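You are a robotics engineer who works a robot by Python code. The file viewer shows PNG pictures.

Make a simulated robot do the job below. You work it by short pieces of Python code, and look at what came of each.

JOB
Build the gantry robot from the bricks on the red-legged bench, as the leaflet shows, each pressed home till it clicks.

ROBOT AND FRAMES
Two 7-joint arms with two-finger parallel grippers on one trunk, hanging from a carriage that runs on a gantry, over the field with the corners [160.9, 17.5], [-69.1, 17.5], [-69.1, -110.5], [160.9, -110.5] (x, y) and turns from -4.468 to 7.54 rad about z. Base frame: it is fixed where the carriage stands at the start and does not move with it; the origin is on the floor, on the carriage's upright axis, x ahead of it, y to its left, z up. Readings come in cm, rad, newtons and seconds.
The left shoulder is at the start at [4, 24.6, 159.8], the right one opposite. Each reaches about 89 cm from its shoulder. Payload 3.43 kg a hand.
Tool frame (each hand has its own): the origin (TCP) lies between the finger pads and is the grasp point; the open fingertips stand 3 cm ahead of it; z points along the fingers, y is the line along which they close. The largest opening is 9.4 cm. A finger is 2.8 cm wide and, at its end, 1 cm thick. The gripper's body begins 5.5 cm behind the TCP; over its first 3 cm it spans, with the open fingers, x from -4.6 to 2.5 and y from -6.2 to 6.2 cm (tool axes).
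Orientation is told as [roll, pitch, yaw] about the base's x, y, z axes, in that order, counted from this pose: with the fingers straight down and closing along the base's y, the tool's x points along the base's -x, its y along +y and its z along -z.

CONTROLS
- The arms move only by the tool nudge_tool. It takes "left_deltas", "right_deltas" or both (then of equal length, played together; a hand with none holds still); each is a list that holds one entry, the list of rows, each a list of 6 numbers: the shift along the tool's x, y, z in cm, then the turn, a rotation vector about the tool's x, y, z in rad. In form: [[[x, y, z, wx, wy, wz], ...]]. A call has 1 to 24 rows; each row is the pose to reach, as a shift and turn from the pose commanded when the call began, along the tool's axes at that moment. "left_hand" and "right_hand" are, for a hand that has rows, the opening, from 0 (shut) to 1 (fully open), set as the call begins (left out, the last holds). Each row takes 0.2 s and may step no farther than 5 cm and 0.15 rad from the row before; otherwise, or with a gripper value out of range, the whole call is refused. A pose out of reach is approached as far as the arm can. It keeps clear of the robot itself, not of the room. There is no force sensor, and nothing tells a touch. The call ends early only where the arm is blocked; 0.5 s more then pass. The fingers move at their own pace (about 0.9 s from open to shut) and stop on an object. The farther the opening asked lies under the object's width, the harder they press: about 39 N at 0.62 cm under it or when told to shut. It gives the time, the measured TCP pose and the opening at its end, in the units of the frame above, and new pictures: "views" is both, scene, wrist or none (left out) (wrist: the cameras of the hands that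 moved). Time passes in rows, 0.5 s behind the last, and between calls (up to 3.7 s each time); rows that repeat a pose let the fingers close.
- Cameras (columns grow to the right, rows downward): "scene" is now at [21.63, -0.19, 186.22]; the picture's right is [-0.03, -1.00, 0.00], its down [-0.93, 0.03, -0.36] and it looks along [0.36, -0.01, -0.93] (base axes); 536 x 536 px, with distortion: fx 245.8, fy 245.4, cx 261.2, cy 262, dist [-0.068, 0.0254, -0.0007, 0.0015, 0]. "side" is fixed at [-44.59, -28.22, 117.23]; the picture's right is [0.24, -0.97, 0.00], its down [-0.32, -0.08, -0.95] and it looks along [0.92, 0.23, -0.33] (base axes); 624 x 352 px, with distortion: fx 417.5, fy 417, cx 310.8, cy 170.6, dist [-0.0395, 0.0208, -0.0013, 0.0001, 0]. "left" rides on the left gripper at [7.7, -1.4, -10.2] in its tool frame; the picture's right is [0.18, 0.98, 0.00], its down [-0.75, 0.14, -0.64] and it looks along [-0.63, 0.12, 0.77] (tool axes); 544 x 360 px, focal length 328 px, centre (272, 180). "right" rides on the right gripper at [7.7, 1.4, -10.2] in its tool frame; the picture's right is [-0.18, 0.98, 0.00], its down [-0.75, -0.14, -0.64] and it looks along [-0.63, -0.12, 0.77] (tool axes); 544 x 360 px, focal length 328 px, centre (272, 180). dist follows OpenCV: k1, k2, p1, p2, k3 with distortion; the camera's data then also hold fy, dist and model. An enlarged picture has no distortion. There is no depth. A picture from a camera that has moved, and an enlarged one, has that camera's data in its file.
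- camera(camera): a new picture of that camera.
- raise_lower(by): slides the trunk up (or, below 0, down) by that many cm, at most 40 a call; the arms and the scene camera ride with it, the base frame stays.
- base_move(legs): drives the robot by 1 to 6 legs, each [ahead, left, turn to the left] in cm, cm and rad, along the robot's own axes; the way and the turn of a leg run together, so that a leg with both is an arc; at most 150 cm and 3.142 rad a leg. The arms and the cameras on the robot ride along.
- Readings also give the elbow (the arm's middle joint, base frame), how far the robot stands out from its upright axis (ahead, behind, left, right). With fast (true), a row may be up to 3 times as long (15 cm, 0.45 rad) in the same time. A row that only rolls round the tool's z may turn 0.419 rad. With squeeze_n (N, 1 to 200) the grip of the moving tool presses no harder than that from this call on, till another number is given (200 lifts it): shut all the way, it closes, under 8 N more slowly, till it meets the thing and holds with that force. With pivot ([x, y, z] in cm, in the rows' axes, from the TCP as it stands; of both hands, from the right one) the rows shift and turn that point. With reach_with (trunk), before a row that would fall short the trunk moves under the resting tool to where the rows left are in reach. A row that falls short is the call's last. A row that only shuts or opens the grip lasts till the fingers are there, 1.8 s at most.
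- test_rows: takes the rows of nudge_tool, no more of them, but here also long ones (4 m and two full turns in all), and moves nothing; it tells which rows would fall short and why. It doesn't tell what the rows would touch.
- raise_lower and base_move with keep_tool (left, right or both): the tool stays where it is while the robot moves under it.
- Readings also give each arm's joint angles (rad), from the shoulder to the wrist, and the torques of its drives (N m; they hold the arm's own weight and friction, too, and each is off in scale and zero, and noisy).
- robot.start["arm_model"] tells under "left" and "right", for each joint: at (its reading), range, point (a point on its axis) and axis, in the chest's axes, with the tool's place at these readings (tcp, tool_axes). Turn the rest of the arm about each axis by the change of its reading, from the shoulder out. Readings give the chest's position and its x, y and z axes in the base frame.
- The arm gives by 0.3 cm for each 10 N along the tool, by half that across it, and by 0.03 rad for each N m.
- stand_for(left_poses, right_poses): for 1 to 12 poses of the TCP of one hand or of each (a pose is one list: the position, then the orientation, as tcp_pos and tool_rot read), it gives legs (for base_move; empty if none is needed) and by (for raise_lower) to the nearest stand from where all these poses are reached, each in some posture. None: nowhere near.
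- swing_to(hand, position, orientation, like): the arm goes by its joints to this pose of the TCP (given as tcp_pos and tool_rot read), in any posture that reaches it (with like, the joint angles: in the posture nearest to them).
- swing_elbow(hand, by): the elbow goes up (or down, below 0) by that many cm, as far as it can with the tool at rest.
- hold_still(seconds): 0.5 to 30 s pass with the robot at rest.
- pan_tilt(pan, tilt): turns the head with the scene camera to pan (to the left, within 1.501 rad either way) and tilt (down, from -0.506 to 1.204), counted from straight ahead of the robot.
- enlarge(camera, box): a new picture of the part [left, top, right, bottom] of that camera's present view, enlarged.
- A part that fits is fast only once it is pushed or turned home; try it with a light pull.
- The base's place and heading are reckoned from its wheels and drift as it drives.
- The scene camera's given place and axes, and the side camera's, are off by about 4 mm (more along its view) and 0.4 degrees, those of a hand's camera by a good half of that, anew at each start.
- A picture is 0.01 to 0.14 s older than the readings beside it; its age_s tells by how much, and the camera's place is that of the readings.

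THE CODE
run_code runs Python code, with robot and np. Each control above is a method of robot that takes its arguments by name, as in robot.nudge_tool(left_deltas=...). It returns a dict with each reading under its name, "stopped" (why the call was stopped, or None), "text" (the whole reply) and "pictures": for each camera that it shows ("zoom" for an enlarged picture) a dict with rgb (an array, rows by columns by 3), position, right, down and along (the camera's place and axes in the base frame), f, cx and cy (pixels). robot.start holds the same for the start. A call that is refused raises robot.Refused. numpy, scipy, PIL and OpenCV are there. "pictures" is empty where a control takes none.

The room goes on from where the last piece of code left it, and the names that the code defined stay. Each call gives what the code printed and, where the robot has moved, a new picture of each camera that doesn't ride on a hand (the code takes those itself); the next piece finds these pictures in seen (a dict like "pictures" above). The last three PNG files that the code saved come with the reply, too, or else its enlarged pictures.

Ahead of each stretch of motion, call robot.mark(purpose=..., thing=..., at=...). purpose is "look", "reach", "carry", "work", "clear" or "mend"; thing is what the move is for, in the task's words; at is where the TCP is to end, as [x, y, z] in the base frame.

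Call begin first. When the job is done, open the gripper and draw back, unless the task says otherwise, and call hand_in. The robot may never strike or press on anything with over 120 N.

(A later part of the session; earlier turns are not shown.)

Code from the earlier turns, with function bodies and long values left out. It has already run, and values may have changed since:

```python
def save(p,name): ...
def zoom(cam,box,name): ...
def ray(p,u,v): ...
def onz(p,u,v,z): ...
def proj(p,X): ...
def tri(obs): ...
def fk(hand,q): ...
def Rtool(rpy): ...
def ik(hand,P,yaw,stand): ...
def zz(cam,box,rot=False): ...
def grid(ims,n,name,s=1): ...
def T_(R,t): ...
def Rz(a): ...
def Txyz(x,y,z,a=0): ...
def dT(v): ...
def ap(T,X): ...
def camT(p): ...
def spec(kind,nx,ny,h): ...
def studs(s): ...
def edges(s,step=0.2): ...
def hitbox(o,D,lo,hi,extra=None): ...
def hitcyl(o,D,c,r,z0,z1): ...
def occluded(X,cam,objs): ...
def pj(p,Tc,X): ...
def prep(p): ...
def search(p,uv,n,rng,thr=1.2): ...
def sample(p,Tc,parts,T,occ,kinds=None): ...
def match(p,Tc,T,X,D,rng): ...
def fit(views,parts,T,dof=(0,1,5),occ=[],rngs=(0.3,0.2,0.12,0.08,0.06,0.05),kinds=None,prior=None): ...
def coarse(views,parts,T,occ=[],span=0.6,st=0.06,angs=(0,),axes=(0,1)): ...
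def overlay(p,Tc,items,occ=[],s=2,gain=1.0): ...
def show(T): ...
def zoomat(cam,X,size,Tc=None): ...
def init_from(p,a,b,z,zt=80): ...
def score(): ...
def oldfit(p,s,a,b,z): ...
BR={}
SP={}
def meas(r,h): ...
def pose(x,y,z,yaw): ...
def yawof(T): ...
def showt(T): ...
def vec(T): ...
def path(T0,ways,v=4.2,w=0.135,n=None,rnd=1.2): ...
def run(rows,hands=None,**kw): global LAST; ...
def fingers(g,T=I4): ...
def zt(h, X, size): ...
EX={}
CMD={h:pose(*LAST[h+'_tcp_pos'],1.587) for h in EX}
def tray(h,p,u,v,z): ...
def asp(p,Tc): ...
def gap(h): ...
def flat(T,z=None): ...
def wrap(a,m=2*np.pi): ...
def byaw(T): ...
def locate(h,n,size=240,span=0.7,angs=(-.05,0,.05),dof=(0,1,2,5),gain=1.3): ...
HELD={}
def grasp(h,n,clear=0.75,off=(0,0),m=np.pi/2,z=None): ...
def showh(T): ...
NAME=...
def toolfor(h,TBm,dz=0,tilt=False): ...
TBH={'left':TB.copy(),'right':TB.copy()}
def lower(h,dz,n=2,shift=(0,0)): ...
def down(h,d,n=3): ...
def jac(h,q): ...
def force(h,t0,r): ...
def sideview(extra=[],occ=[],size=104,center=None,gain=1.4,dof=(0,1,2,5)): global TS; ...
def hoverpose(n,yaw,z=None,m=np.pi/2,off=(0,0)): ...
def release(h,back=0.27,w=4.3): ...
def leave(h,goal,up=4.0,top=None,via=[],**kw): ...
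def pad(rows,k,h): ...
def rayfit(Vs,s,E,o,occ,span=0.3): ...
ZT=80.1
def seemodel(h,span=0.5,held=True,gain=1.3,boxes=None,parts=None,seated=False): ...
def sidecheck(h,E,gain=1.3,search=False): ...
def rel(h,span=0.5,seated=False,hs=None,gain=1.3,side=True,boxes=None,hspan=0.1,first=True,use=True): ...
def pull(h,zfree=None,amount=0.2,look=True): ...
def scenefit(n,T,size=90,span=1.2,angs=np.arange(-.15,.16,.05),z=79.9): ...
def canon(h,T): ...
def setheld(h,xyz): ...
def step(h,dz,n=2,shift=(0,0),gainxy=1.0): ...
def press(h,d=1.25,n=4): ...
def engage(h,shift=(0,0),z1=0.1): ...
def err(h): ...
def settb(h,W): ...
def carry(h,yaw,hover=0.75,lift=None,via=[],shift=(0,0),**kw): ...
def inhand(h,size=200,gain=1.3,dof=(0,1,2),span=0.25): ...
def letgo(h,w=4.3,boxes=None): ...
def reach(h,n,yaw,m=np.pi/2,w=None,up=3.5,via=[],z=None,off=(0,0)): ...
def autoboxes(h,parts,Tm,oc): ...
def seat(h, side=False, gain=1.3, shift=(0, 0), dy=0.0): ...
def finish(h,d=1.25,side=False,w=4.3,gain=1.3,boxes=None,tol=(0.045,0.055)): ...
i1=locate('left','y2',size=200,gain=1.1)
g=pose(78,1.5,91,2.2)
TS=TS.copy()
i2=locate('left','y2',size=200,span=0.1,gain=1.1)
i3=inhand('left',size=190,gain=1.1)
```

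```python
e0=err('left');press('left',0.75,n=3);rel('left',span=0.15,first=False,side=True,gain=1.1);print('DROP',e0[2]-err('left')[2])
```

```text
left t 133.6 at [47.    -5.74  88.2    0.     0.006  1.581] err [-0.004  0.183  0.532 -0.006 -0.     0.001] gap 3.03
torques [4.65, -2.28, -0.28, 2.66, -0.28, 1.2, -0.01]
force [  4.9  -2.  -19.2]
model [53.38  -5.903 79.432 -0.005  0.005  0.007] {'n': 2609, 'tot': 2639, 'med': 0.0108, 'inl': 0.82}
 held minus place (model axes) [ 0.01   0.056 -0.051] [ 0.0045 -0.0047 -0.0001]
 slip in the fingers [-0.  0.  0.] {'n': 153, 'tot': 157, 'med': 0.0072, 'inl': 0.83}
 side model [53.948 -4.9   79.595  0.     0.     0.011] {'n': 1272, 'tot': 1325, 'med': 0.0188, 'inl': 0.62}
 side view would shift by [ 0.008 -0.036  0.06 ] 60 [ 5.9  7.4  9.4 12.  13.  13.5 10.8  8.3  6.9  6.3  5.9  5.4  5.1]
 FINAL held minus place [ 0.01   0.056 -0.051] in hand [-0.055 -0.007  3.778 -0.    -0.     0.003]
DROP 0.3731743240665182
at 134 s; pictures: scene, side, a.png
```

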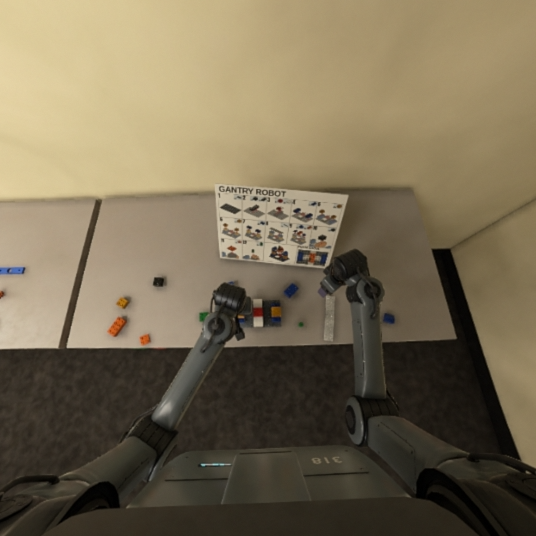

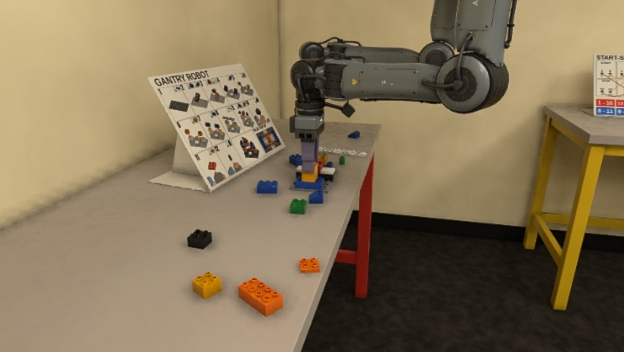

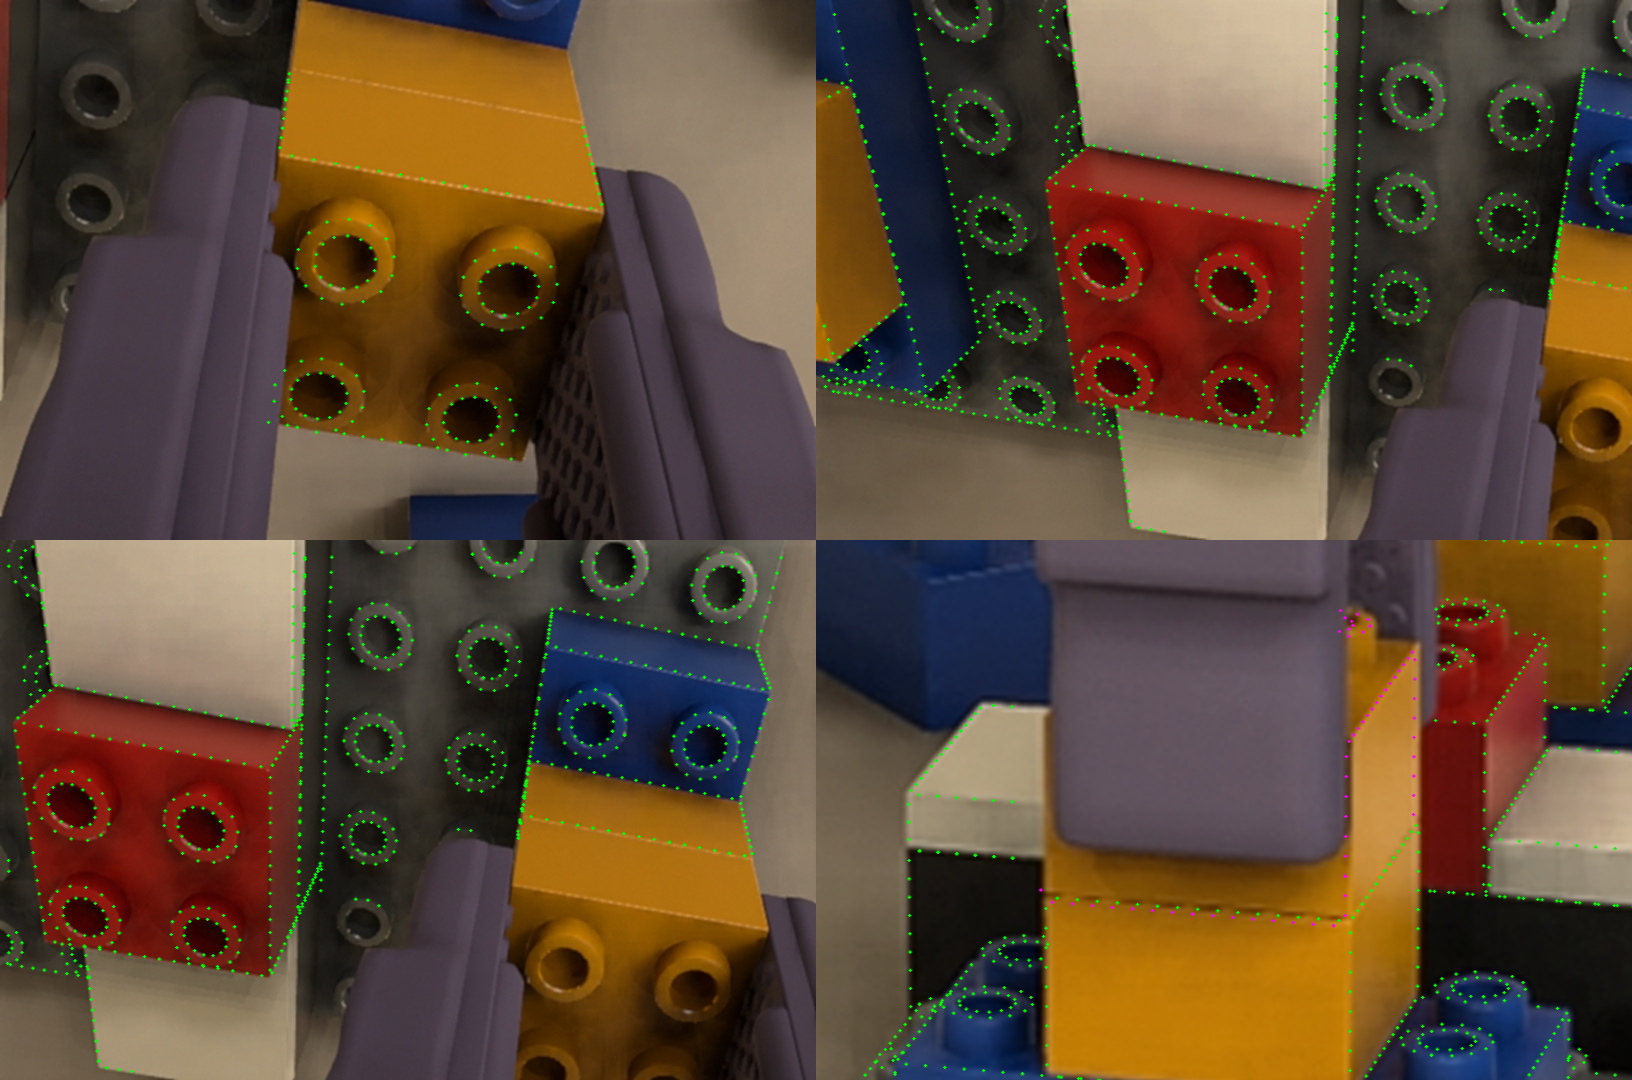

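```python
e0=err('left');press('left',0.45,n=2);seemodel('left',span=0.1,seated=True);print('further drop',e0[2]-err('left')[2])
letgo('left')
def nearer(h,d):
    n,T=HELD[h];c=ap(T,np.array([0,0,SP[n]['h']/2]));u=c-EX[h][:3,3];T=T.copy();T[:3,3]-=d*u/np.linalg.norm(u);HELD[h]=(n,T)
BR['y3'][:3,3]+=[0.1,0.3,0];print(show(BR['y3']))
reach('left','y3',1.1,w=4.7,up=3.2)
i2=locate('left','y3',size=200,gain=1.1)
grasp('left','y3',clear=0.7)
i3=inhand('left',size=190,gain=1.1);grid([i2,i3],2,'b.png')
```

```text
left t 134.4 at [47.01  -5.73  88.2    0.     0.006  1.581] err [ 0.006  0.193  0.982 -0.006 -0.     0.001] gap 3.03
torques [3.26, -0.92, -0.27, -0.22, -0.17, 1.58, -0.01]
force [  7.5  -2.6 -28.4]
model [53.381 -5.901 78.988 -0.004  0.004  0.007] {'n': 2608, 'tot': 2639, 'med': 0.0107, 'inl': 0.82}
 held minus place (model axes) [ 0.011  0.058 -0.055] [ 0.0041 -0.0043 -0.0003]
further drop 0.003378831892334233
left t 135.1 at [47.07  -5.98  88.48   0.     0.004  1.581] err [ 0.066 -0.057  0.024 -0.004 -0.     0.001] gap 3.03
torques [8.89, -4.38, -0.58, 8.35, -0.02, 0.24, 0.01]
model [53.382 -5.902 80.217 -0.005  0.005  0.007] {'n': 2601, 'tot': 2639, 'med': 0.0109, 'inl': 0.82}
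 held minus place (model axes) [-0.002 -0.003  0.007] [ 0.0004 -0.0002  0.0002]
PULL: model moved in the hand by [ 0.001 -0.    -0.009 -0.     0.    -0.   ]
left t 135.5 at [46.88  -5.98  88.34   0.     0.004  1.581] err [-0.124 -0.057  0.075 -0.004 -0.     0.001] gap 3.03
left t 136.2 at [46.9   -5.87  88.21   0.     0.004  1.581] err [-0.104  0.053 -0.055 -0.004 -0.     0.001] gap 4.32
[ 2.743 -0.851 79.9    0.     0.    -0.526]
to [ 2.743 -0.851 88.02   0.     0.     1.045]
left t 139.6 at [ 2.65  -0.85  87.91  -0.003  0.001  1.045] err [-0.093  0.001 -0.11  -0.002 -0.002 -0.   ] gap 4.74
y3 found [ 2.806 -0.996 80.148  0.     0.    -0.524] {'n': 229, 'tot': 229, 'med': 0.0051, 'inl': 1.0} shift [ 0.06 -0.15  0.25]
left t 140.8 at [ 2.78  -1.03  83.71  -0.003  0.001  1.045] err [-0.03  -0.043 -0.09  -0.002 -0.002 -0.002] gap 4.74
left t 141.9 at [ 2.79  -1.01  83.71  -0.003  0.001  1.045] err [-0.02  -0.023 -0.09  -0.002 -0.002 -0.002] gap 3.03
y3 in hand [-0.082 -0.006  3.716] {'n': 156, 'tot': 159, 'med': 0.0058, 'inl': 0.96} | free fit [-0.091  0.004  3.711 -0.005 -0.006  0.002]
at 142 s; pictures: scene, side, b.png
```

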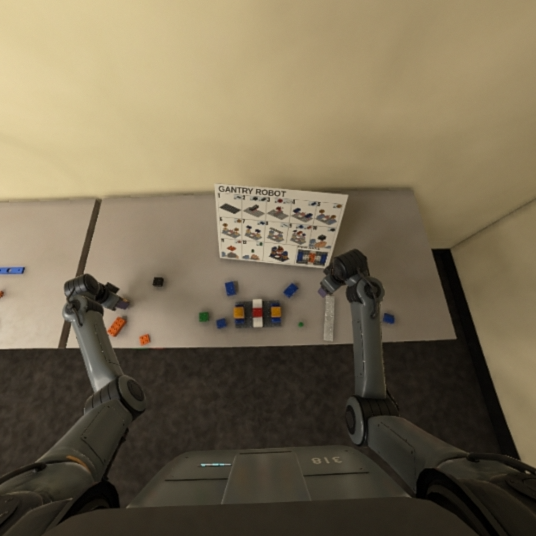

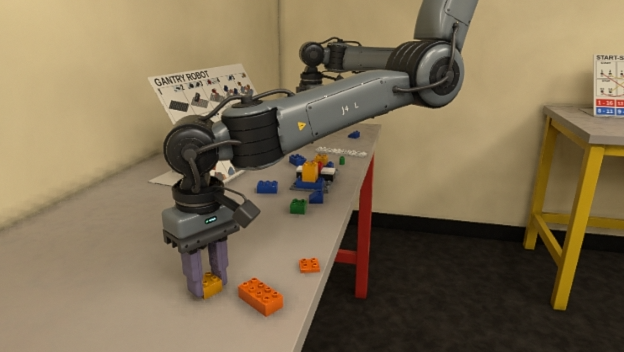

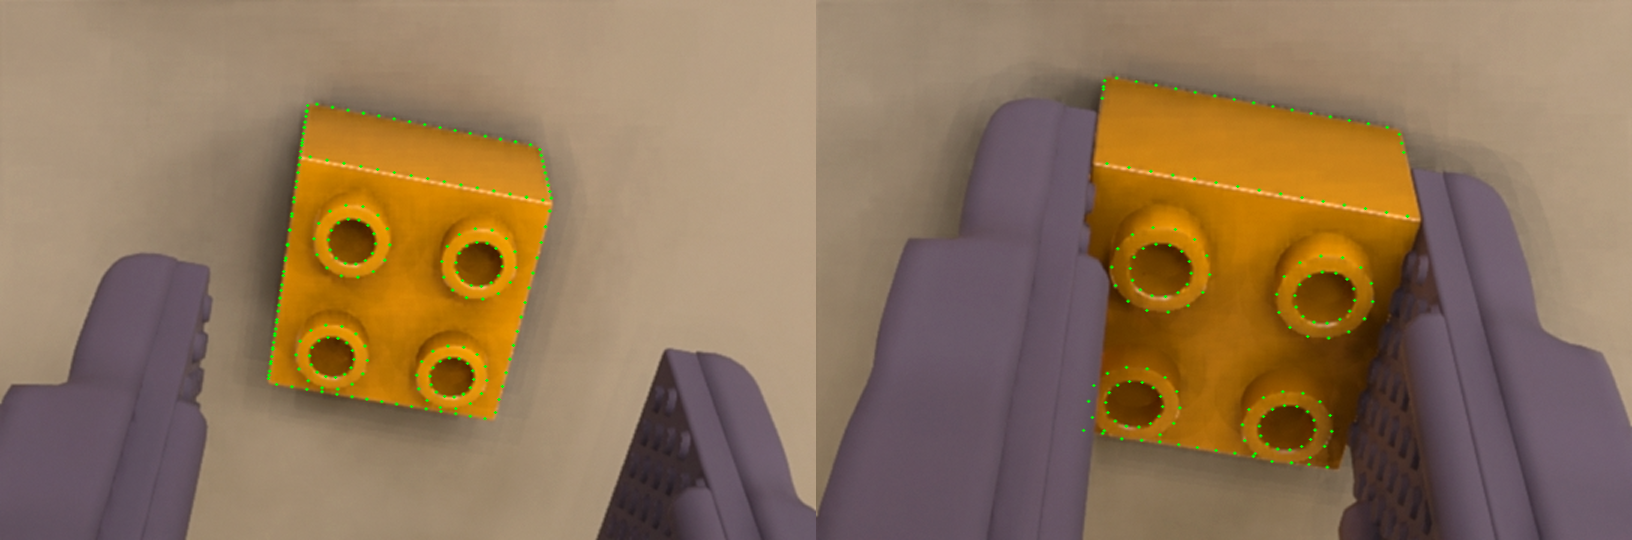

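```python
carry('left',np.pi/2,hover=1.15,lift=92.6,via=[pose(33,-3.8,92.4,1.4)])
E=rel('left',span=0.3,side=True,use=False,gain=1.1)
nearer('left',0.06)
seat('left',side=True,gain=1.1)
```

```text
left t 146.2 at [59.8   -6.06  89.47   0.001  0.004  1.581] err [ 0.024 -0.118  0.098 -0.004  0.001  0.001] gap 3.03
y3 in hand [-0.077 -0.009  3.694] {'n': 161, 'tot': 165, 'med': 0.0066, 'inl': 0.85} | free fit [-0.076 -0.015  3.687  0.002 -0.002  0.006]
model [53.325 -5.762 80.057 -0.004 -0.001  0.005] {'n': 3291, 'tot': 3387, 'med': 0.0128, 'inl': 0.81}
 held minus place (model axes) [ 0.067 -0.157  1.133] [0.0042 0.0013 0.0018]
 side model [53.949 -4.99  79.585  0.     0.     0.011] {'n': 1620, 'tot': 1690, 'med': 0.0202, 'inl': 0.58}
 side view would shift by [ 0.013 -0.056  0.094] 72 [ 8.2  9.5 11.9 14.  14.6 13.  10.7 10.   9.4  8.6  8.   7.6  7.3]
 FINAL held minus place [ 0.067 -0.157  1.133] in hand [-0.077 -0.009  3.694 -0.     0.     0.003]
step [-0.074  0.185 -0.615] -0.0018
left t 147.1 at [59.68  -5.81  88.77   0.003  0.006  1.581] err [-0.022 -0.053  0.012 -0.006  0.003  0.002] gap 3.03
force [ 2.3 -2.2 -1. ]
model [53.278 -5.711 80.09  -0.004 -0.001  0.003] {'n': 2959, 'tot': 3042, 'med': 0.0128, 'inl': 0.81}
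 held minus place (model axes) [ 0.046 -0.04   0.536] [0.0041 0.0013 0.0016]
 slip in the fingers [0.001 0.001 0.   ] {'n': 168, 'tot': 171, 'med': 0.0086, 'inl': 0.87}
 FINAL held minus place [ 0.046 -0.04   0.536] in hand [-0.046 -0.016  3.643 -0.     0.     0.003]
engage [-0.046  0.038 -0.437]
left t 147.8 at [59.68  -5.76  88.47   0.001  0.006  1.581] err [ 0.023 -0.042  0.149 -0.006  0.001  0.004] gap 3.03
force [ 0.7 -0.1 -4. ]
model [53.255 -5.759 79.889 -0.004  0.     0.006] {'n': 2789, 'tot': 2857, 'med': 0.0132, 'inl': 0.81}
 held minus place (model axes) [0.017 0.031 0.31 ] [ 0.0038 -0.0002 -0.0026]
 slip in the fingers [0.001 0.002 0.   ] {'n': 168, 'tot': 171, 'med': 0.0084, 'inl': 0.84}
 side model [53.948 -4.932 79.559  0.     0.     0.015] {'n': 1537, 'tot': 1595, 'med': 0.0189, 'inl': 0.59}
 side view would shift by [ 0.004 -0.02   0.034] 73 [ 8.6  8.5  9.  10.6 13.1 14.5 13.8 11.4 10.   9.3  9.1  9.8 10.5]
 FINAL held minus place [0.017 0.031 0.31 ] in hand [-0.046 -0.016  3.643 -0.    -0.     0.003]
at 148 s; pictures: scene, side, a.png
```

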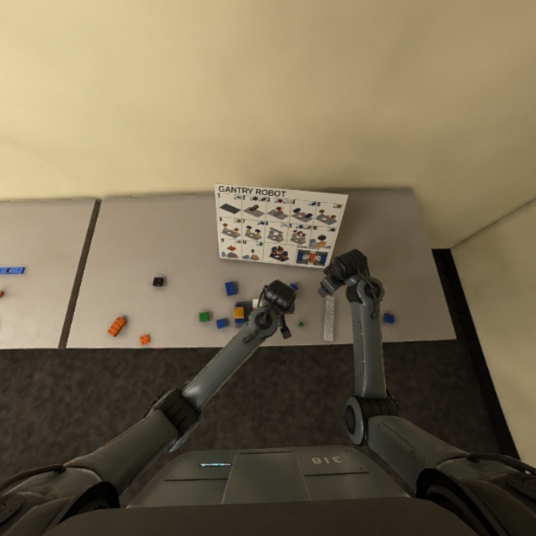

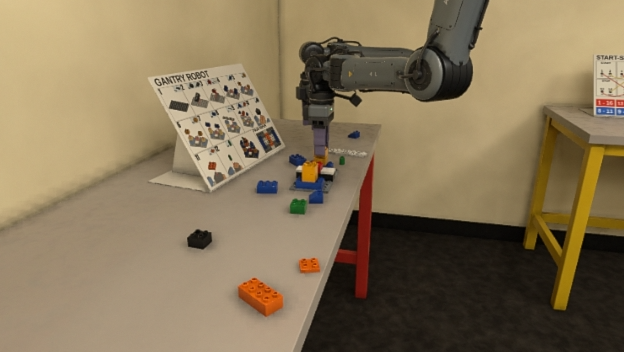

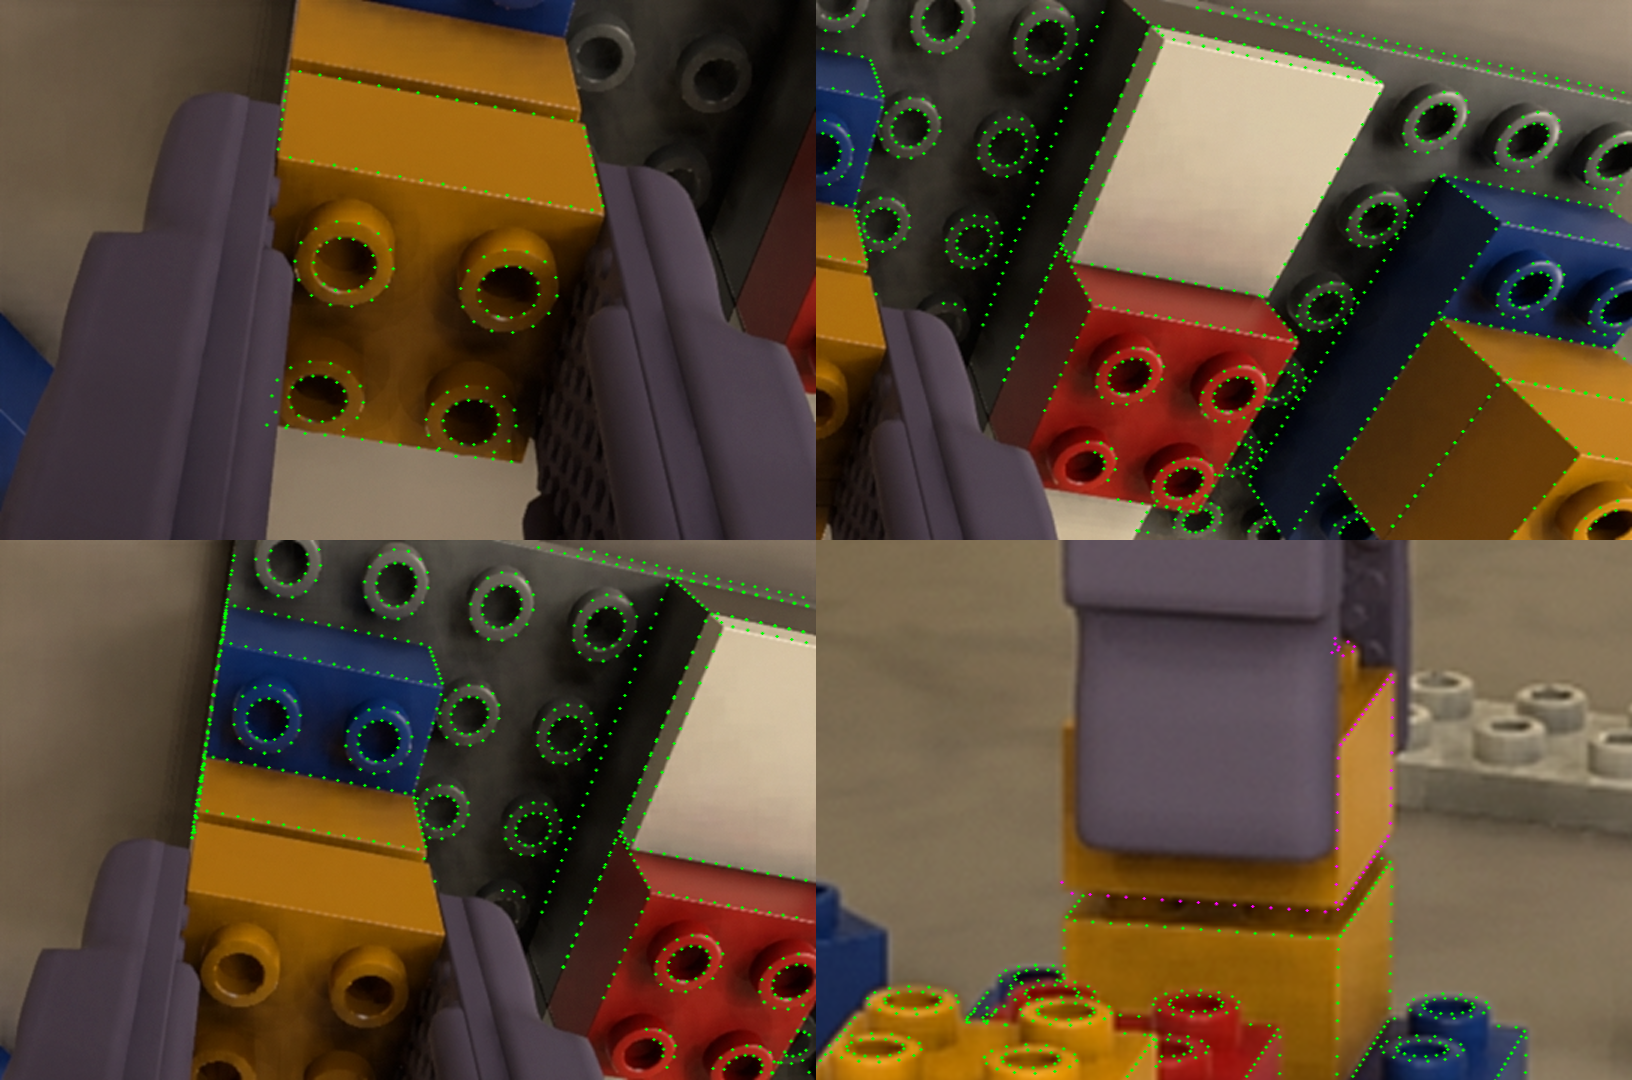

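```python
finish('left',d=1.15,gain=1.1)
BR['b23a']=Txyz(43.33,3.55,ZT,1.79);BR['b23b'][:3,3]+=[0.25,0.25,0];print(show(BR['b23b']))
gl=hoverpose('b23a',0.22);gr=hoverpose('b23b',2.3);print(showt(gl),showt(gr))
def up(T,d): T=T.copy();T[2,3]+=d;return T
robot.mark(purpose='reach',thing=NAME['b23a'],at=[float(v) for v in gl[:3,3]])
S=CMD['left'].copy();a=up(S,3.6);a[:3,:3]=S[:3,:3]
rl=path(S,[a,pose(47,2.3,91.8,0.45),up(gl,0.9)],w=0.14)+[up(gl,0.25),gl];print(len(rl))
run({'left':rl},{'left':6.0/9.4})
i1=locate('left','b23a',size=240)
grasp('left','b23a',clear=0.75)
i3=inhand('left',size=240);grid([i1,i3],2,'b.png')
```

```text
left t 148.7 at [59.66  -5.57  88.21   0.     0.006  1.581] err [ 0.003  0.148  1.039 -0.006 -0.     0.004] gap 3.03
torques [6.54, -3.66, 0.15, 0.48, -0.01, 1.78, 0.02]
force [  6.8  -2.9 -25. ]
model [53.254 -5.77  79.085 -0.004  0.001  0.006] {'n': 2905, 'tot': 2976, 'med': 0.0133, 'inl': 0.8}
 held minus place (model axes) [ 0.014  0.043 -0.03 ] [ 0.0037 -0.001  -0.0029]
 slip in the fingers [0.005 0.002 0.   ] {'n': 154, 'tot': 156, 'med': 0.0077, 'inl': 0.83}
 FINAL held minus place [ 0.014  0.043 -0.03 ] in hand [-0.046 -0.016  3.643 -0.    -0.     0.003]
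DROP 0.341
left t 149.5 at [59.68  -5.8   88.38   0.     0.006  1.581] err [ 0.023 -0.082  0.004 -0.006 -0.     0.004] gap 3.03
torques [10.33, -9.43, -0.75, 8.39, -0.09, 0.11, 0.03]
model [53.266 -5.765 80.238 -0.007 -0.002  0.005] {'n': 2788, 'tot': 2856, 'med': 0.013, 'inl': 0.81}
 held minus place (model axes) [ 0.003 -0.012  0.032] [0.0032 0.0032 0.0012]
PULL: model moved in the hand by [ 0.012  0.005 -0.052 -0.003 -0.003 -0.001]
left t 150.2 at [59.49  -5.69  88.27   0.001  0.004  1.581] err [-0.167  0.028  0.041 -0.004  0.001  0.004] gap 3.03
left t 151.1 at [59.55  -5.6   88.22   0.001  0.004  1.581] err [-0.107  0.118 -0.009 -0.004  0.001  0.004] gap 4.33
[65.705  2.459 79.9    0.     0.    -2.4  ]
[43.33   3.55  88.02   0.     0.     0.219] [65.705  2.459 88.02   0.     0.     2.312]
15
left t 154.5 at [43.29   3.58  88.04  -0.003  0.001  0.222] err [-0.04   0.03   0.02  -0.003  0.     0.003] gap 6.02
b23a found [43.17   3.834 80.077  0.     0.     1.78 ] {'n': 288, 'tot': 289, 'med': 0.0066, 'inl': 0.95} shift [-0.16  0.28 -0.02]
left t 155.6 at [43.08   3.77  83.81  -0.002  0.     0.214] err [-0.085 -0.062 -0.04  -0.002 -0.     0.005] gap 6.02
left t 157.0 at [43.08   3.79  83.84  -0.002  0.     0.214] err [-0.085 -0.042 -0.01  -0.002 -0.     0.005] gap 4.65
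b23a in hand [-0.142 -0.007  3.807] {'n': 237, 'tot': 237, 'med': 0.0067, 'inl': 0.86} | free fit [-0.148 -0.003  3.8   -0.002 -0.005  0.001]
at 157 s; pictures: scene, side, a.png, b.png
```

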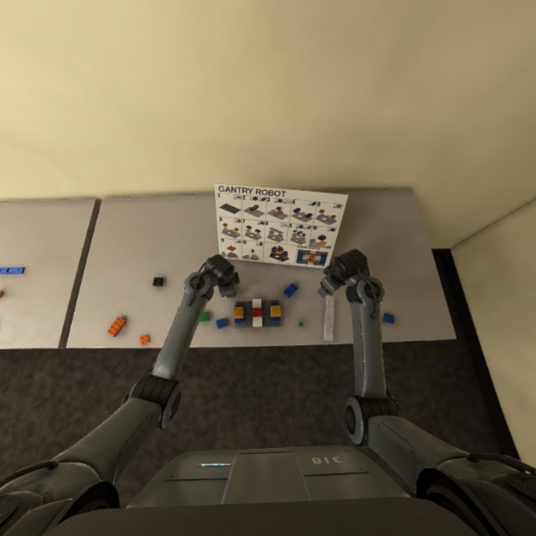

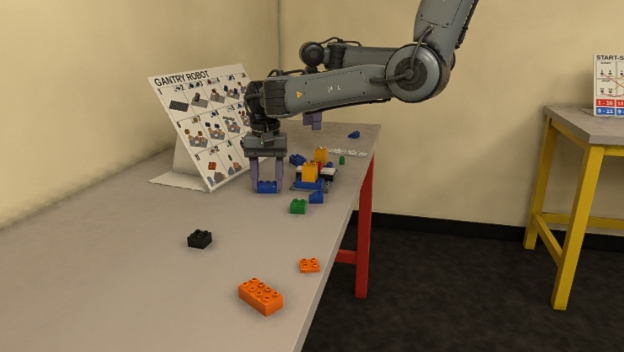

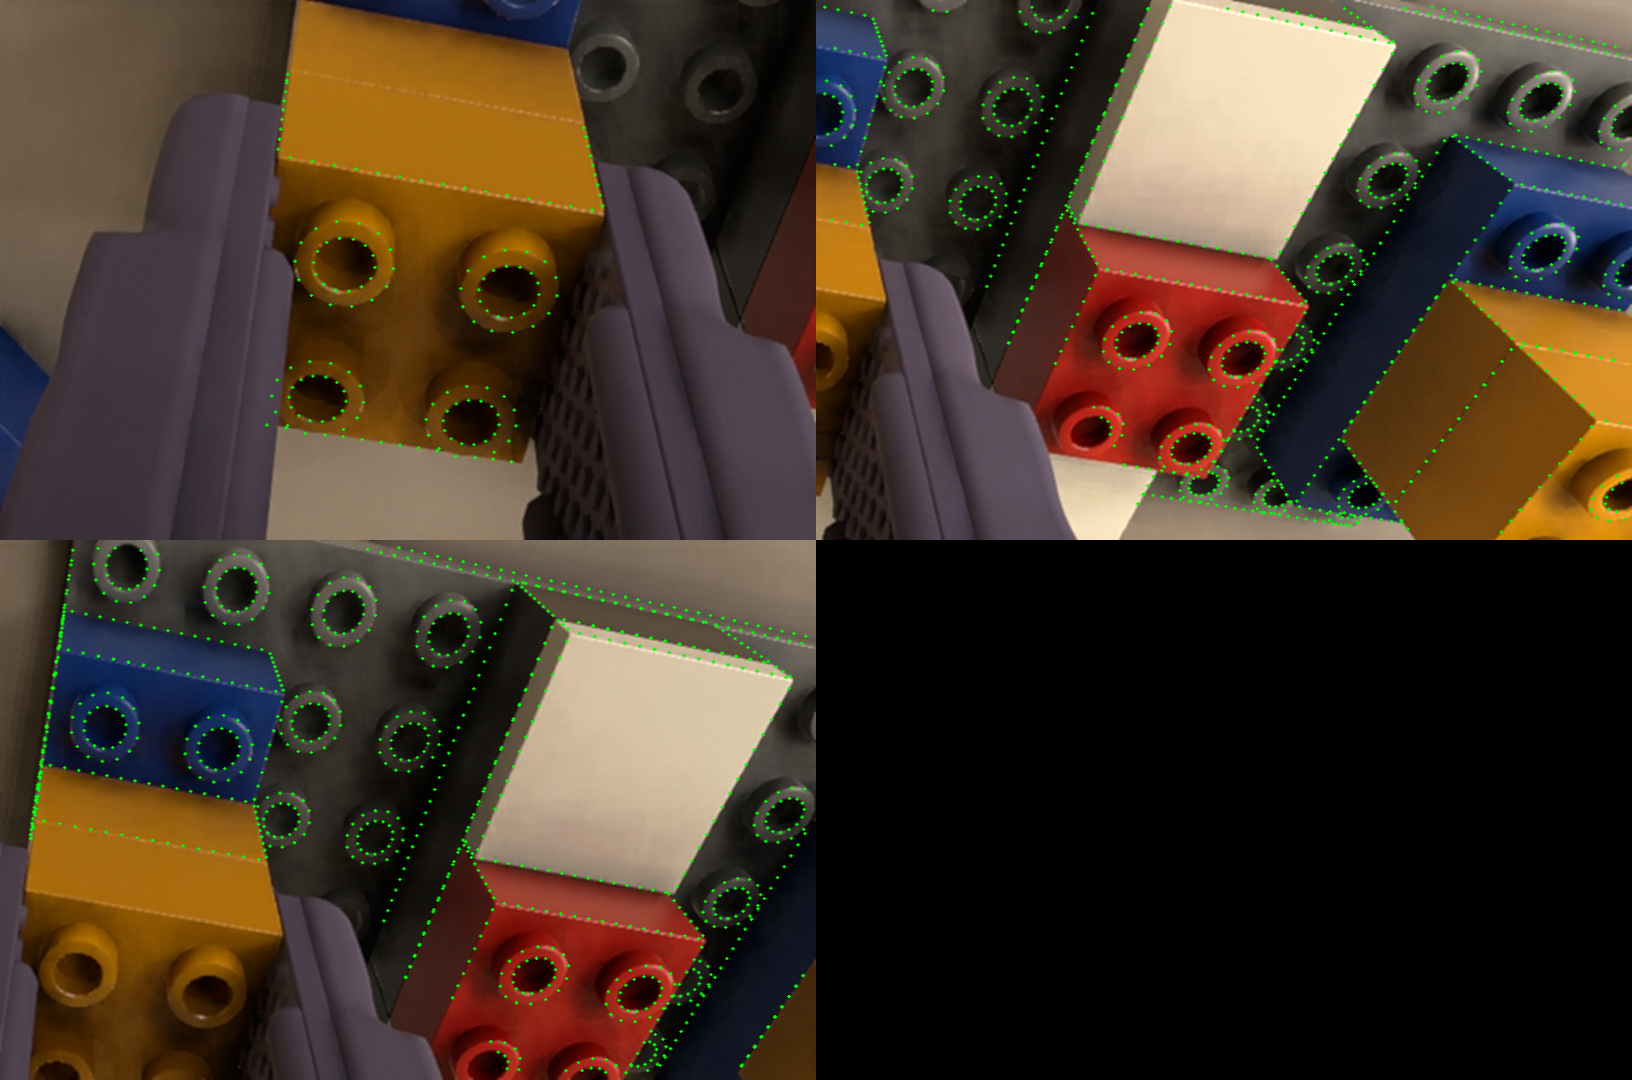

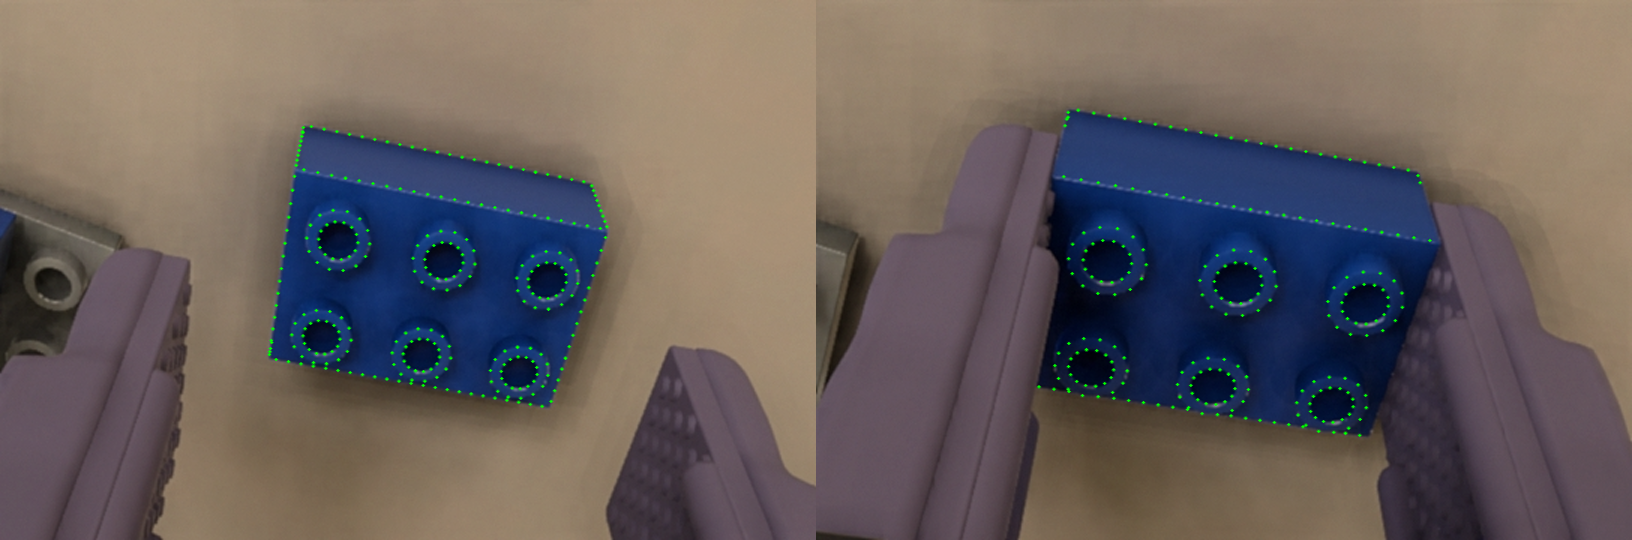

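```python
TBH['left']=Txyz(53.39,-5.86,80.03,0.006)
carry('left',np.pi/2,hover=1.15,lift=93.3,via=[pose(44.2,1.6,92.8,0.85)])
E=rel('left',span=0.3,side=True,use=False)
nearer('left',0.03)
seat('left',side=True)
```

```text
left t 160.6 at [47.82  -6.04  91.44   0.001  0.     1.577] err [ 0.036 -0.004  0.053 -0.     0.001 -0.003] gap 4.65
b23a in hand [-0.119 -0.006  3.769] {'n': 237, 'tot': 238, 'med': 0.0046, 'inl': 0.95} | free fit [-0.121 -0.013  3.764  0.003 -0.003  0.004]
model [53.236 -5.829 80.115 -0.011  0.001  0.013] {'n': 2933, 'tot': 3036, 'med': 0.0107, 'inl': 0.81}
 held minus place (model axes) [ 0.141 -0.099  1.094] [ 0.0108 -0.0014 -0.0068]
 side model [53.948 -4.907 79.537  0.     0.     0.014] {'n': 1506, 'tot': 1582, 'med': 0.0197, 'inl': 0.57}
 side view would shift by [ 0.01  -0.047  0.076] 107 [ 8.8  9.4 10.1 11.2 12.2 11.6 10.2  9.2  8.7  7.9  7.3  7.   6.7]
 FINAL held minus place [ 0.141 -0.099  1.094] in hand [-0.119 -0.006  3.769 -0.     0.     0.003]
step [-0.146  0.107 -0.551] 0.0068
left t 161.3 at [47.59  -5.93  90.73  -0.    -0.002  1.587] err [-0.049 -0.001 -0.106  0.002  0.     0.   ] gap 4.65
force [ 2.1 -1.7 -0.7]
model [53.231 -5.923 80.144 -0.011  0.001  0.011] {'n': 2666, 'tot': 2774, 'med': 0.0095, 'inl': 0.83}
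 held minus place (model axes) [0.006 0.078 0.542] [ 0.0112 -0.0014  0.0022]
 slip in the fingers [-0.001 -0.001  0.   ] {'n': 237, 'tot': 238, 'med': 0.0065, 'inl': 0.86}
 FINAL held minus place [0.006 0.078 0.542] in hand [-0.104 -0.009  3.743 -0.     0.     0.003]
engage [-0.006 -0.083 -0.442]
left t 162.1 at [47.56  -6.    90.63   0.002 -0.004  1.587] err [-0.072  0.013  0.235  0.004  0.002  0.003] gap 4.65
force [-2.9  2.1 -2.5]
model [53.22  -5.969 79.905 -0.011  0.001  0.01 ] {'n': 2625, 'tot': 2746, 'med': 0.0099, 'inl': 0.82}
 held minus place (model axes) [0.012 0.038 0.341] [ 0.0113 -0.0013  0.001 ]
 slip in the fingers [-0.001 -0.001  0.   ] {'n': 238, 'tot': 238, 'med': 0.0063, 'inl': 0.87}
 side model [53.948 -4.908 79.53   0.     0.     0.014] {'n': 1397, 'tot': 1469, 'med': 0.0192, 'inl': 0.59}
 side view would shift by [ 0.008 -0.036  0.059] 105 [ 8.3  8.8  9.5 10.5 11.5 11.8 10.5  9.1  8.3  7.9  7.5  7.6  9. ]
 FINAL held minus place [0.012 0.038 0.341] in hand [-0.104 -0.009  3.743 -0.     0.     0.003]
at 162 s; pictures: scene, side, a.png
```

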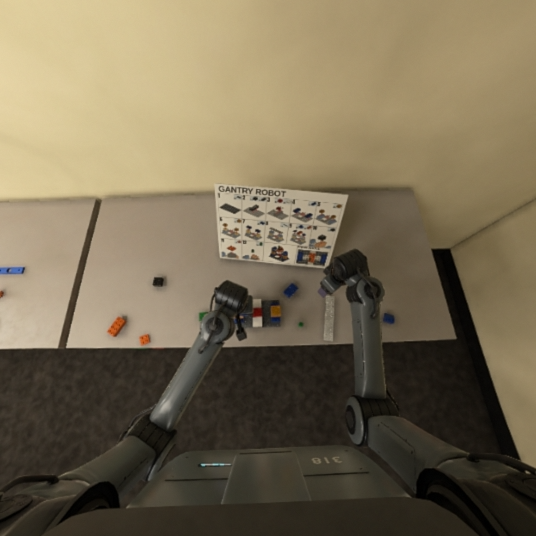

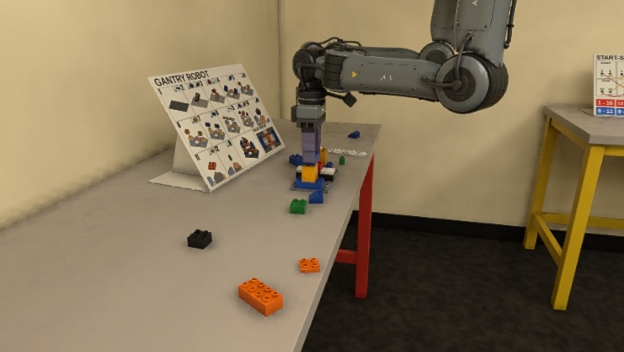

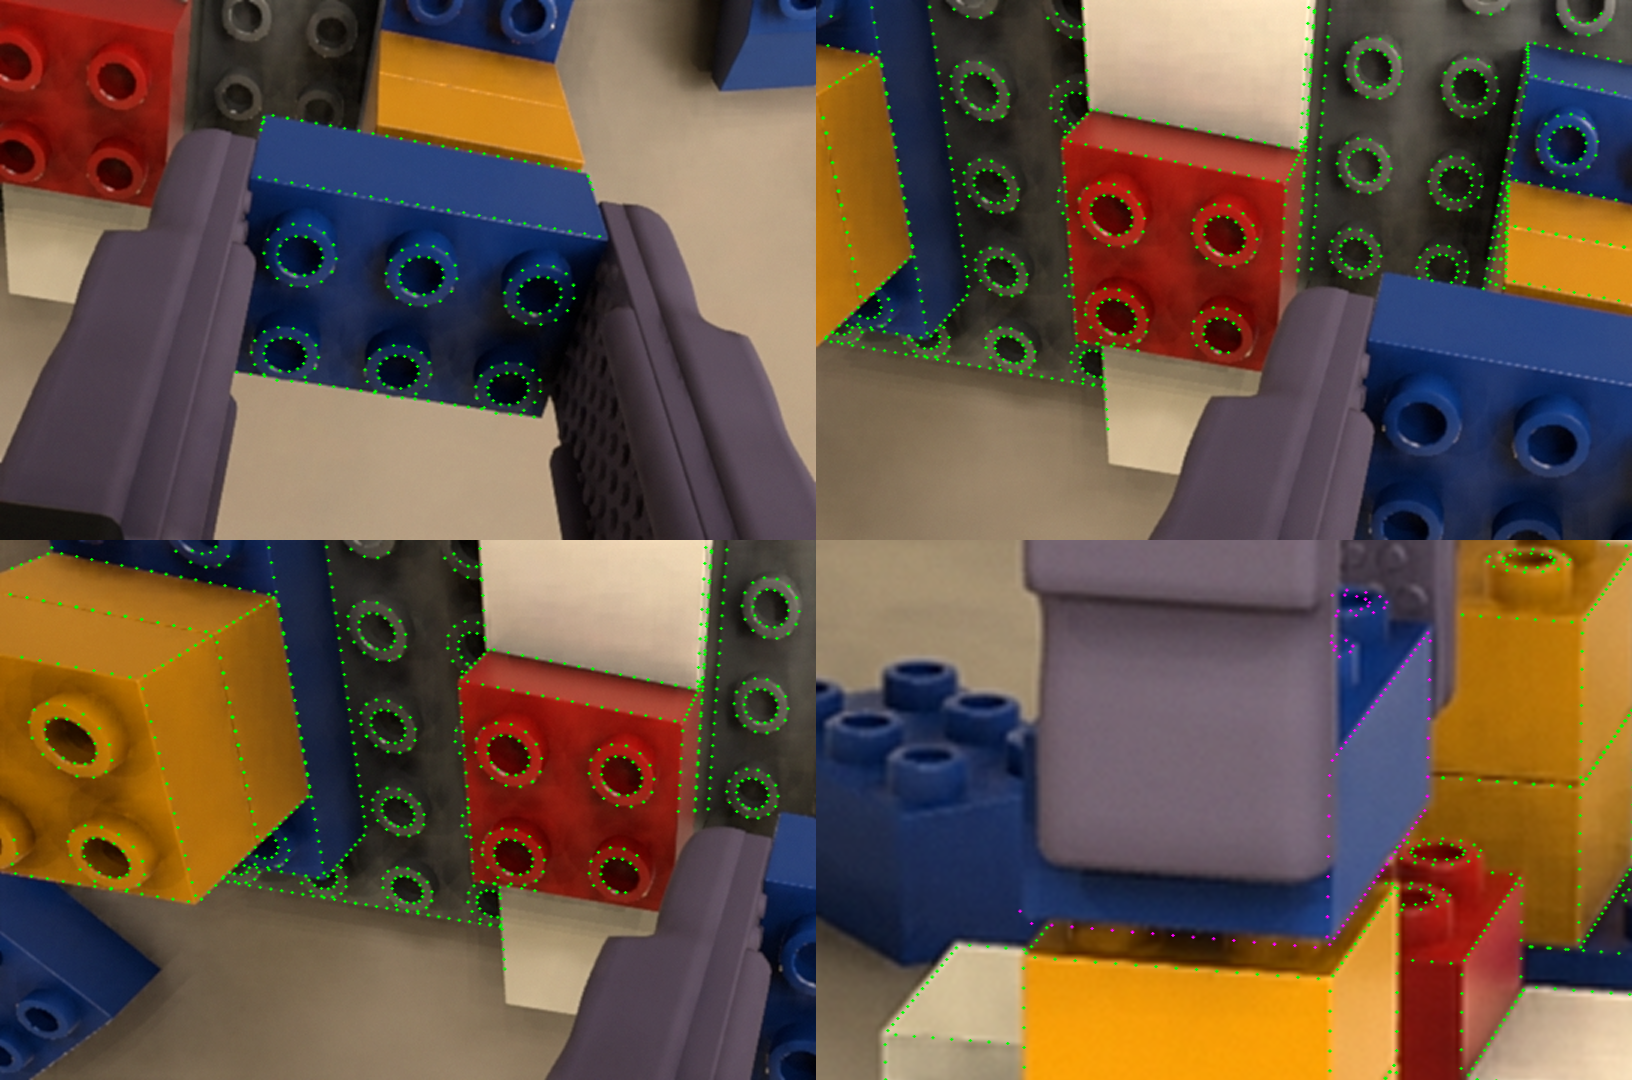

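```python
finish('left',d=1.2,w=5.9,side=True)
BR['o24'][:3,3]+=[0.15,0.15,0];print(show(BR['o24']))
reach('left','o24',1.0,m=np.pi,w=4.7,up=3.0)
i0=locate('left','o24',size=260,gain=1.1)
gr=hoverpose('b23b',2.3)
robot.mark(purpose='reach',thing=NAME['b23b'],at=[float(v) for v in gr[:3,3]])
run({'right':path(CMD['right'],[up(gr,0.9)])+[up(gr,0.25),gr]})
i1=locate('right','b23b',size=240)
grasp('right','b23b',clear=0.75)
i3=inhand('right',size=240);grid([i0,i1,i3],2,'b.png')
```

```text
left t 163.1 at [47.56  -5.99  90.16   0.002  0.     1.587] err [-0.072  0.023  0.965 -0.     0.002  0.003] gap 4.65
torques [3.16, -1.2, 0.12, -0.23, -0.14, 1.38, -0.03]
force [  4.8  -1.  -25.8]
model [53.216 -5.952 79.069 -0.009  0.001  0.01 ] {'n': 2545, 'tot': 2678, 'med': 0.0103, 'inl': 0.83}
 held minus place (model axes) [ 0.016  0.043 -0.024] [ 0.0085 -0.0013  0.0009]
 slip in the fingers [ 0. -0.  0.] {'n': 223, 'tot': 223, 'med': 0.0062, 'inl': 0.88}
 side model [53.948 -4.908 79.528  0.     0.     0.015] {'n': 1372, 'tot': 1440, 'med': 0.019, 'inl': 0.58}
 side view would shift by [ 0.007 -0.031  0.051] 76 [ 7.9  8.4  9.   9.6 10.4 10.9 10.3  9.1  8.   7.7  7.1  6.7  6.3]
 FINAL held minus place [ 0.016  0.043 -0.024] in hand [-0.104 -0.009  3.743 -0.     0.     0.003]
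DROP 0.365
left t 164.0 at [47.53  -6.02  90.4    0.004 -0.002  1.586] err [-0.102 -0.007 -0.07   0.002  0.004  0.002] gap 4.65
torques [9.38, -5.21, -0.5, 8.42, -0.07, 0.18, 0.0]
model [53.191 -5.95  80.303 -0.01   0.006  0.011] {'n': 2565, 'tot': 2685, 'med': 0.0101, 'inl': 0.83}
 held minus place (model axes) [-0.007 -0.005  0.013] [ 0.0013 -0.005  -0.0011]
PULL: model moved in the hand by [-0.025  0.003 -0.041 -0.001  0.005  0.001]
left t 164.2 at [47.53  -6.02  90.39   0.004 -0.002  1.586] err [-0.102 -0.007  0.079  0.002  0.004  0.002] gap 4.65
left t 165.0 at [47.52  -6.02  90.39   0.004 -0.002  1.586] err [-0.112 -0.007  0.079  0.002  0.004  0.002] gap 5.97
[ 2.181 -9.648 79.9    0.     0.    -2.121]
to [ 2.181 -9.648 88.02   0.     0.     1.021]
left t 168.5 at [ 2.19  -9.78  88.1   -0.004  0.     1.022] err [ 0.009 -0.132  0.08  -0.002 -0.003  0.001] gap 4.75
o24 found [ 2.233 -9.486 79.975  0.     0.    -2.12 ] {'n': 387, 'tot': 389, 'med': 0.005, 'inl': 0.98} shift [0.05 0.16 0.08]
right t 170.4 at [65.77   2.45  87.97  -0.001  0.     2.309] err [ 0.065 -0.009 -0.05   0.001 -0.001 -0.003] gap 6.22
b23b found [65.721  2.548 80.107  0.     0.    -2.378] {'n': 285, 'tot': 286, 'med': 0.0082, 'inl': 0.97} shift [0.02 0.09 0.21]
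right t 171.5 at [65.69   2.4   83.81   0.     0.003  2.338] err [-0.03  -0.149 -0.04  -0.002 -0.002  0.004] gap 6.22
right t 172.8 at [65.7    2.37  83.8    0.002  0.003  2.336] err [-0.02  -0.179 -0.05  -0.004 -0.001  0.002] gap 4.61
b23b in hand [-0.07  -0.001  3.711] {'n': 245, 'tot': 251, 'med': 0.008, 'inl': 0.9} | free fit [-0.073 -0.007  3.69   0.004 -0.012  0.003]
at 173 s; pictures: scene, side, a.png, b.png
```

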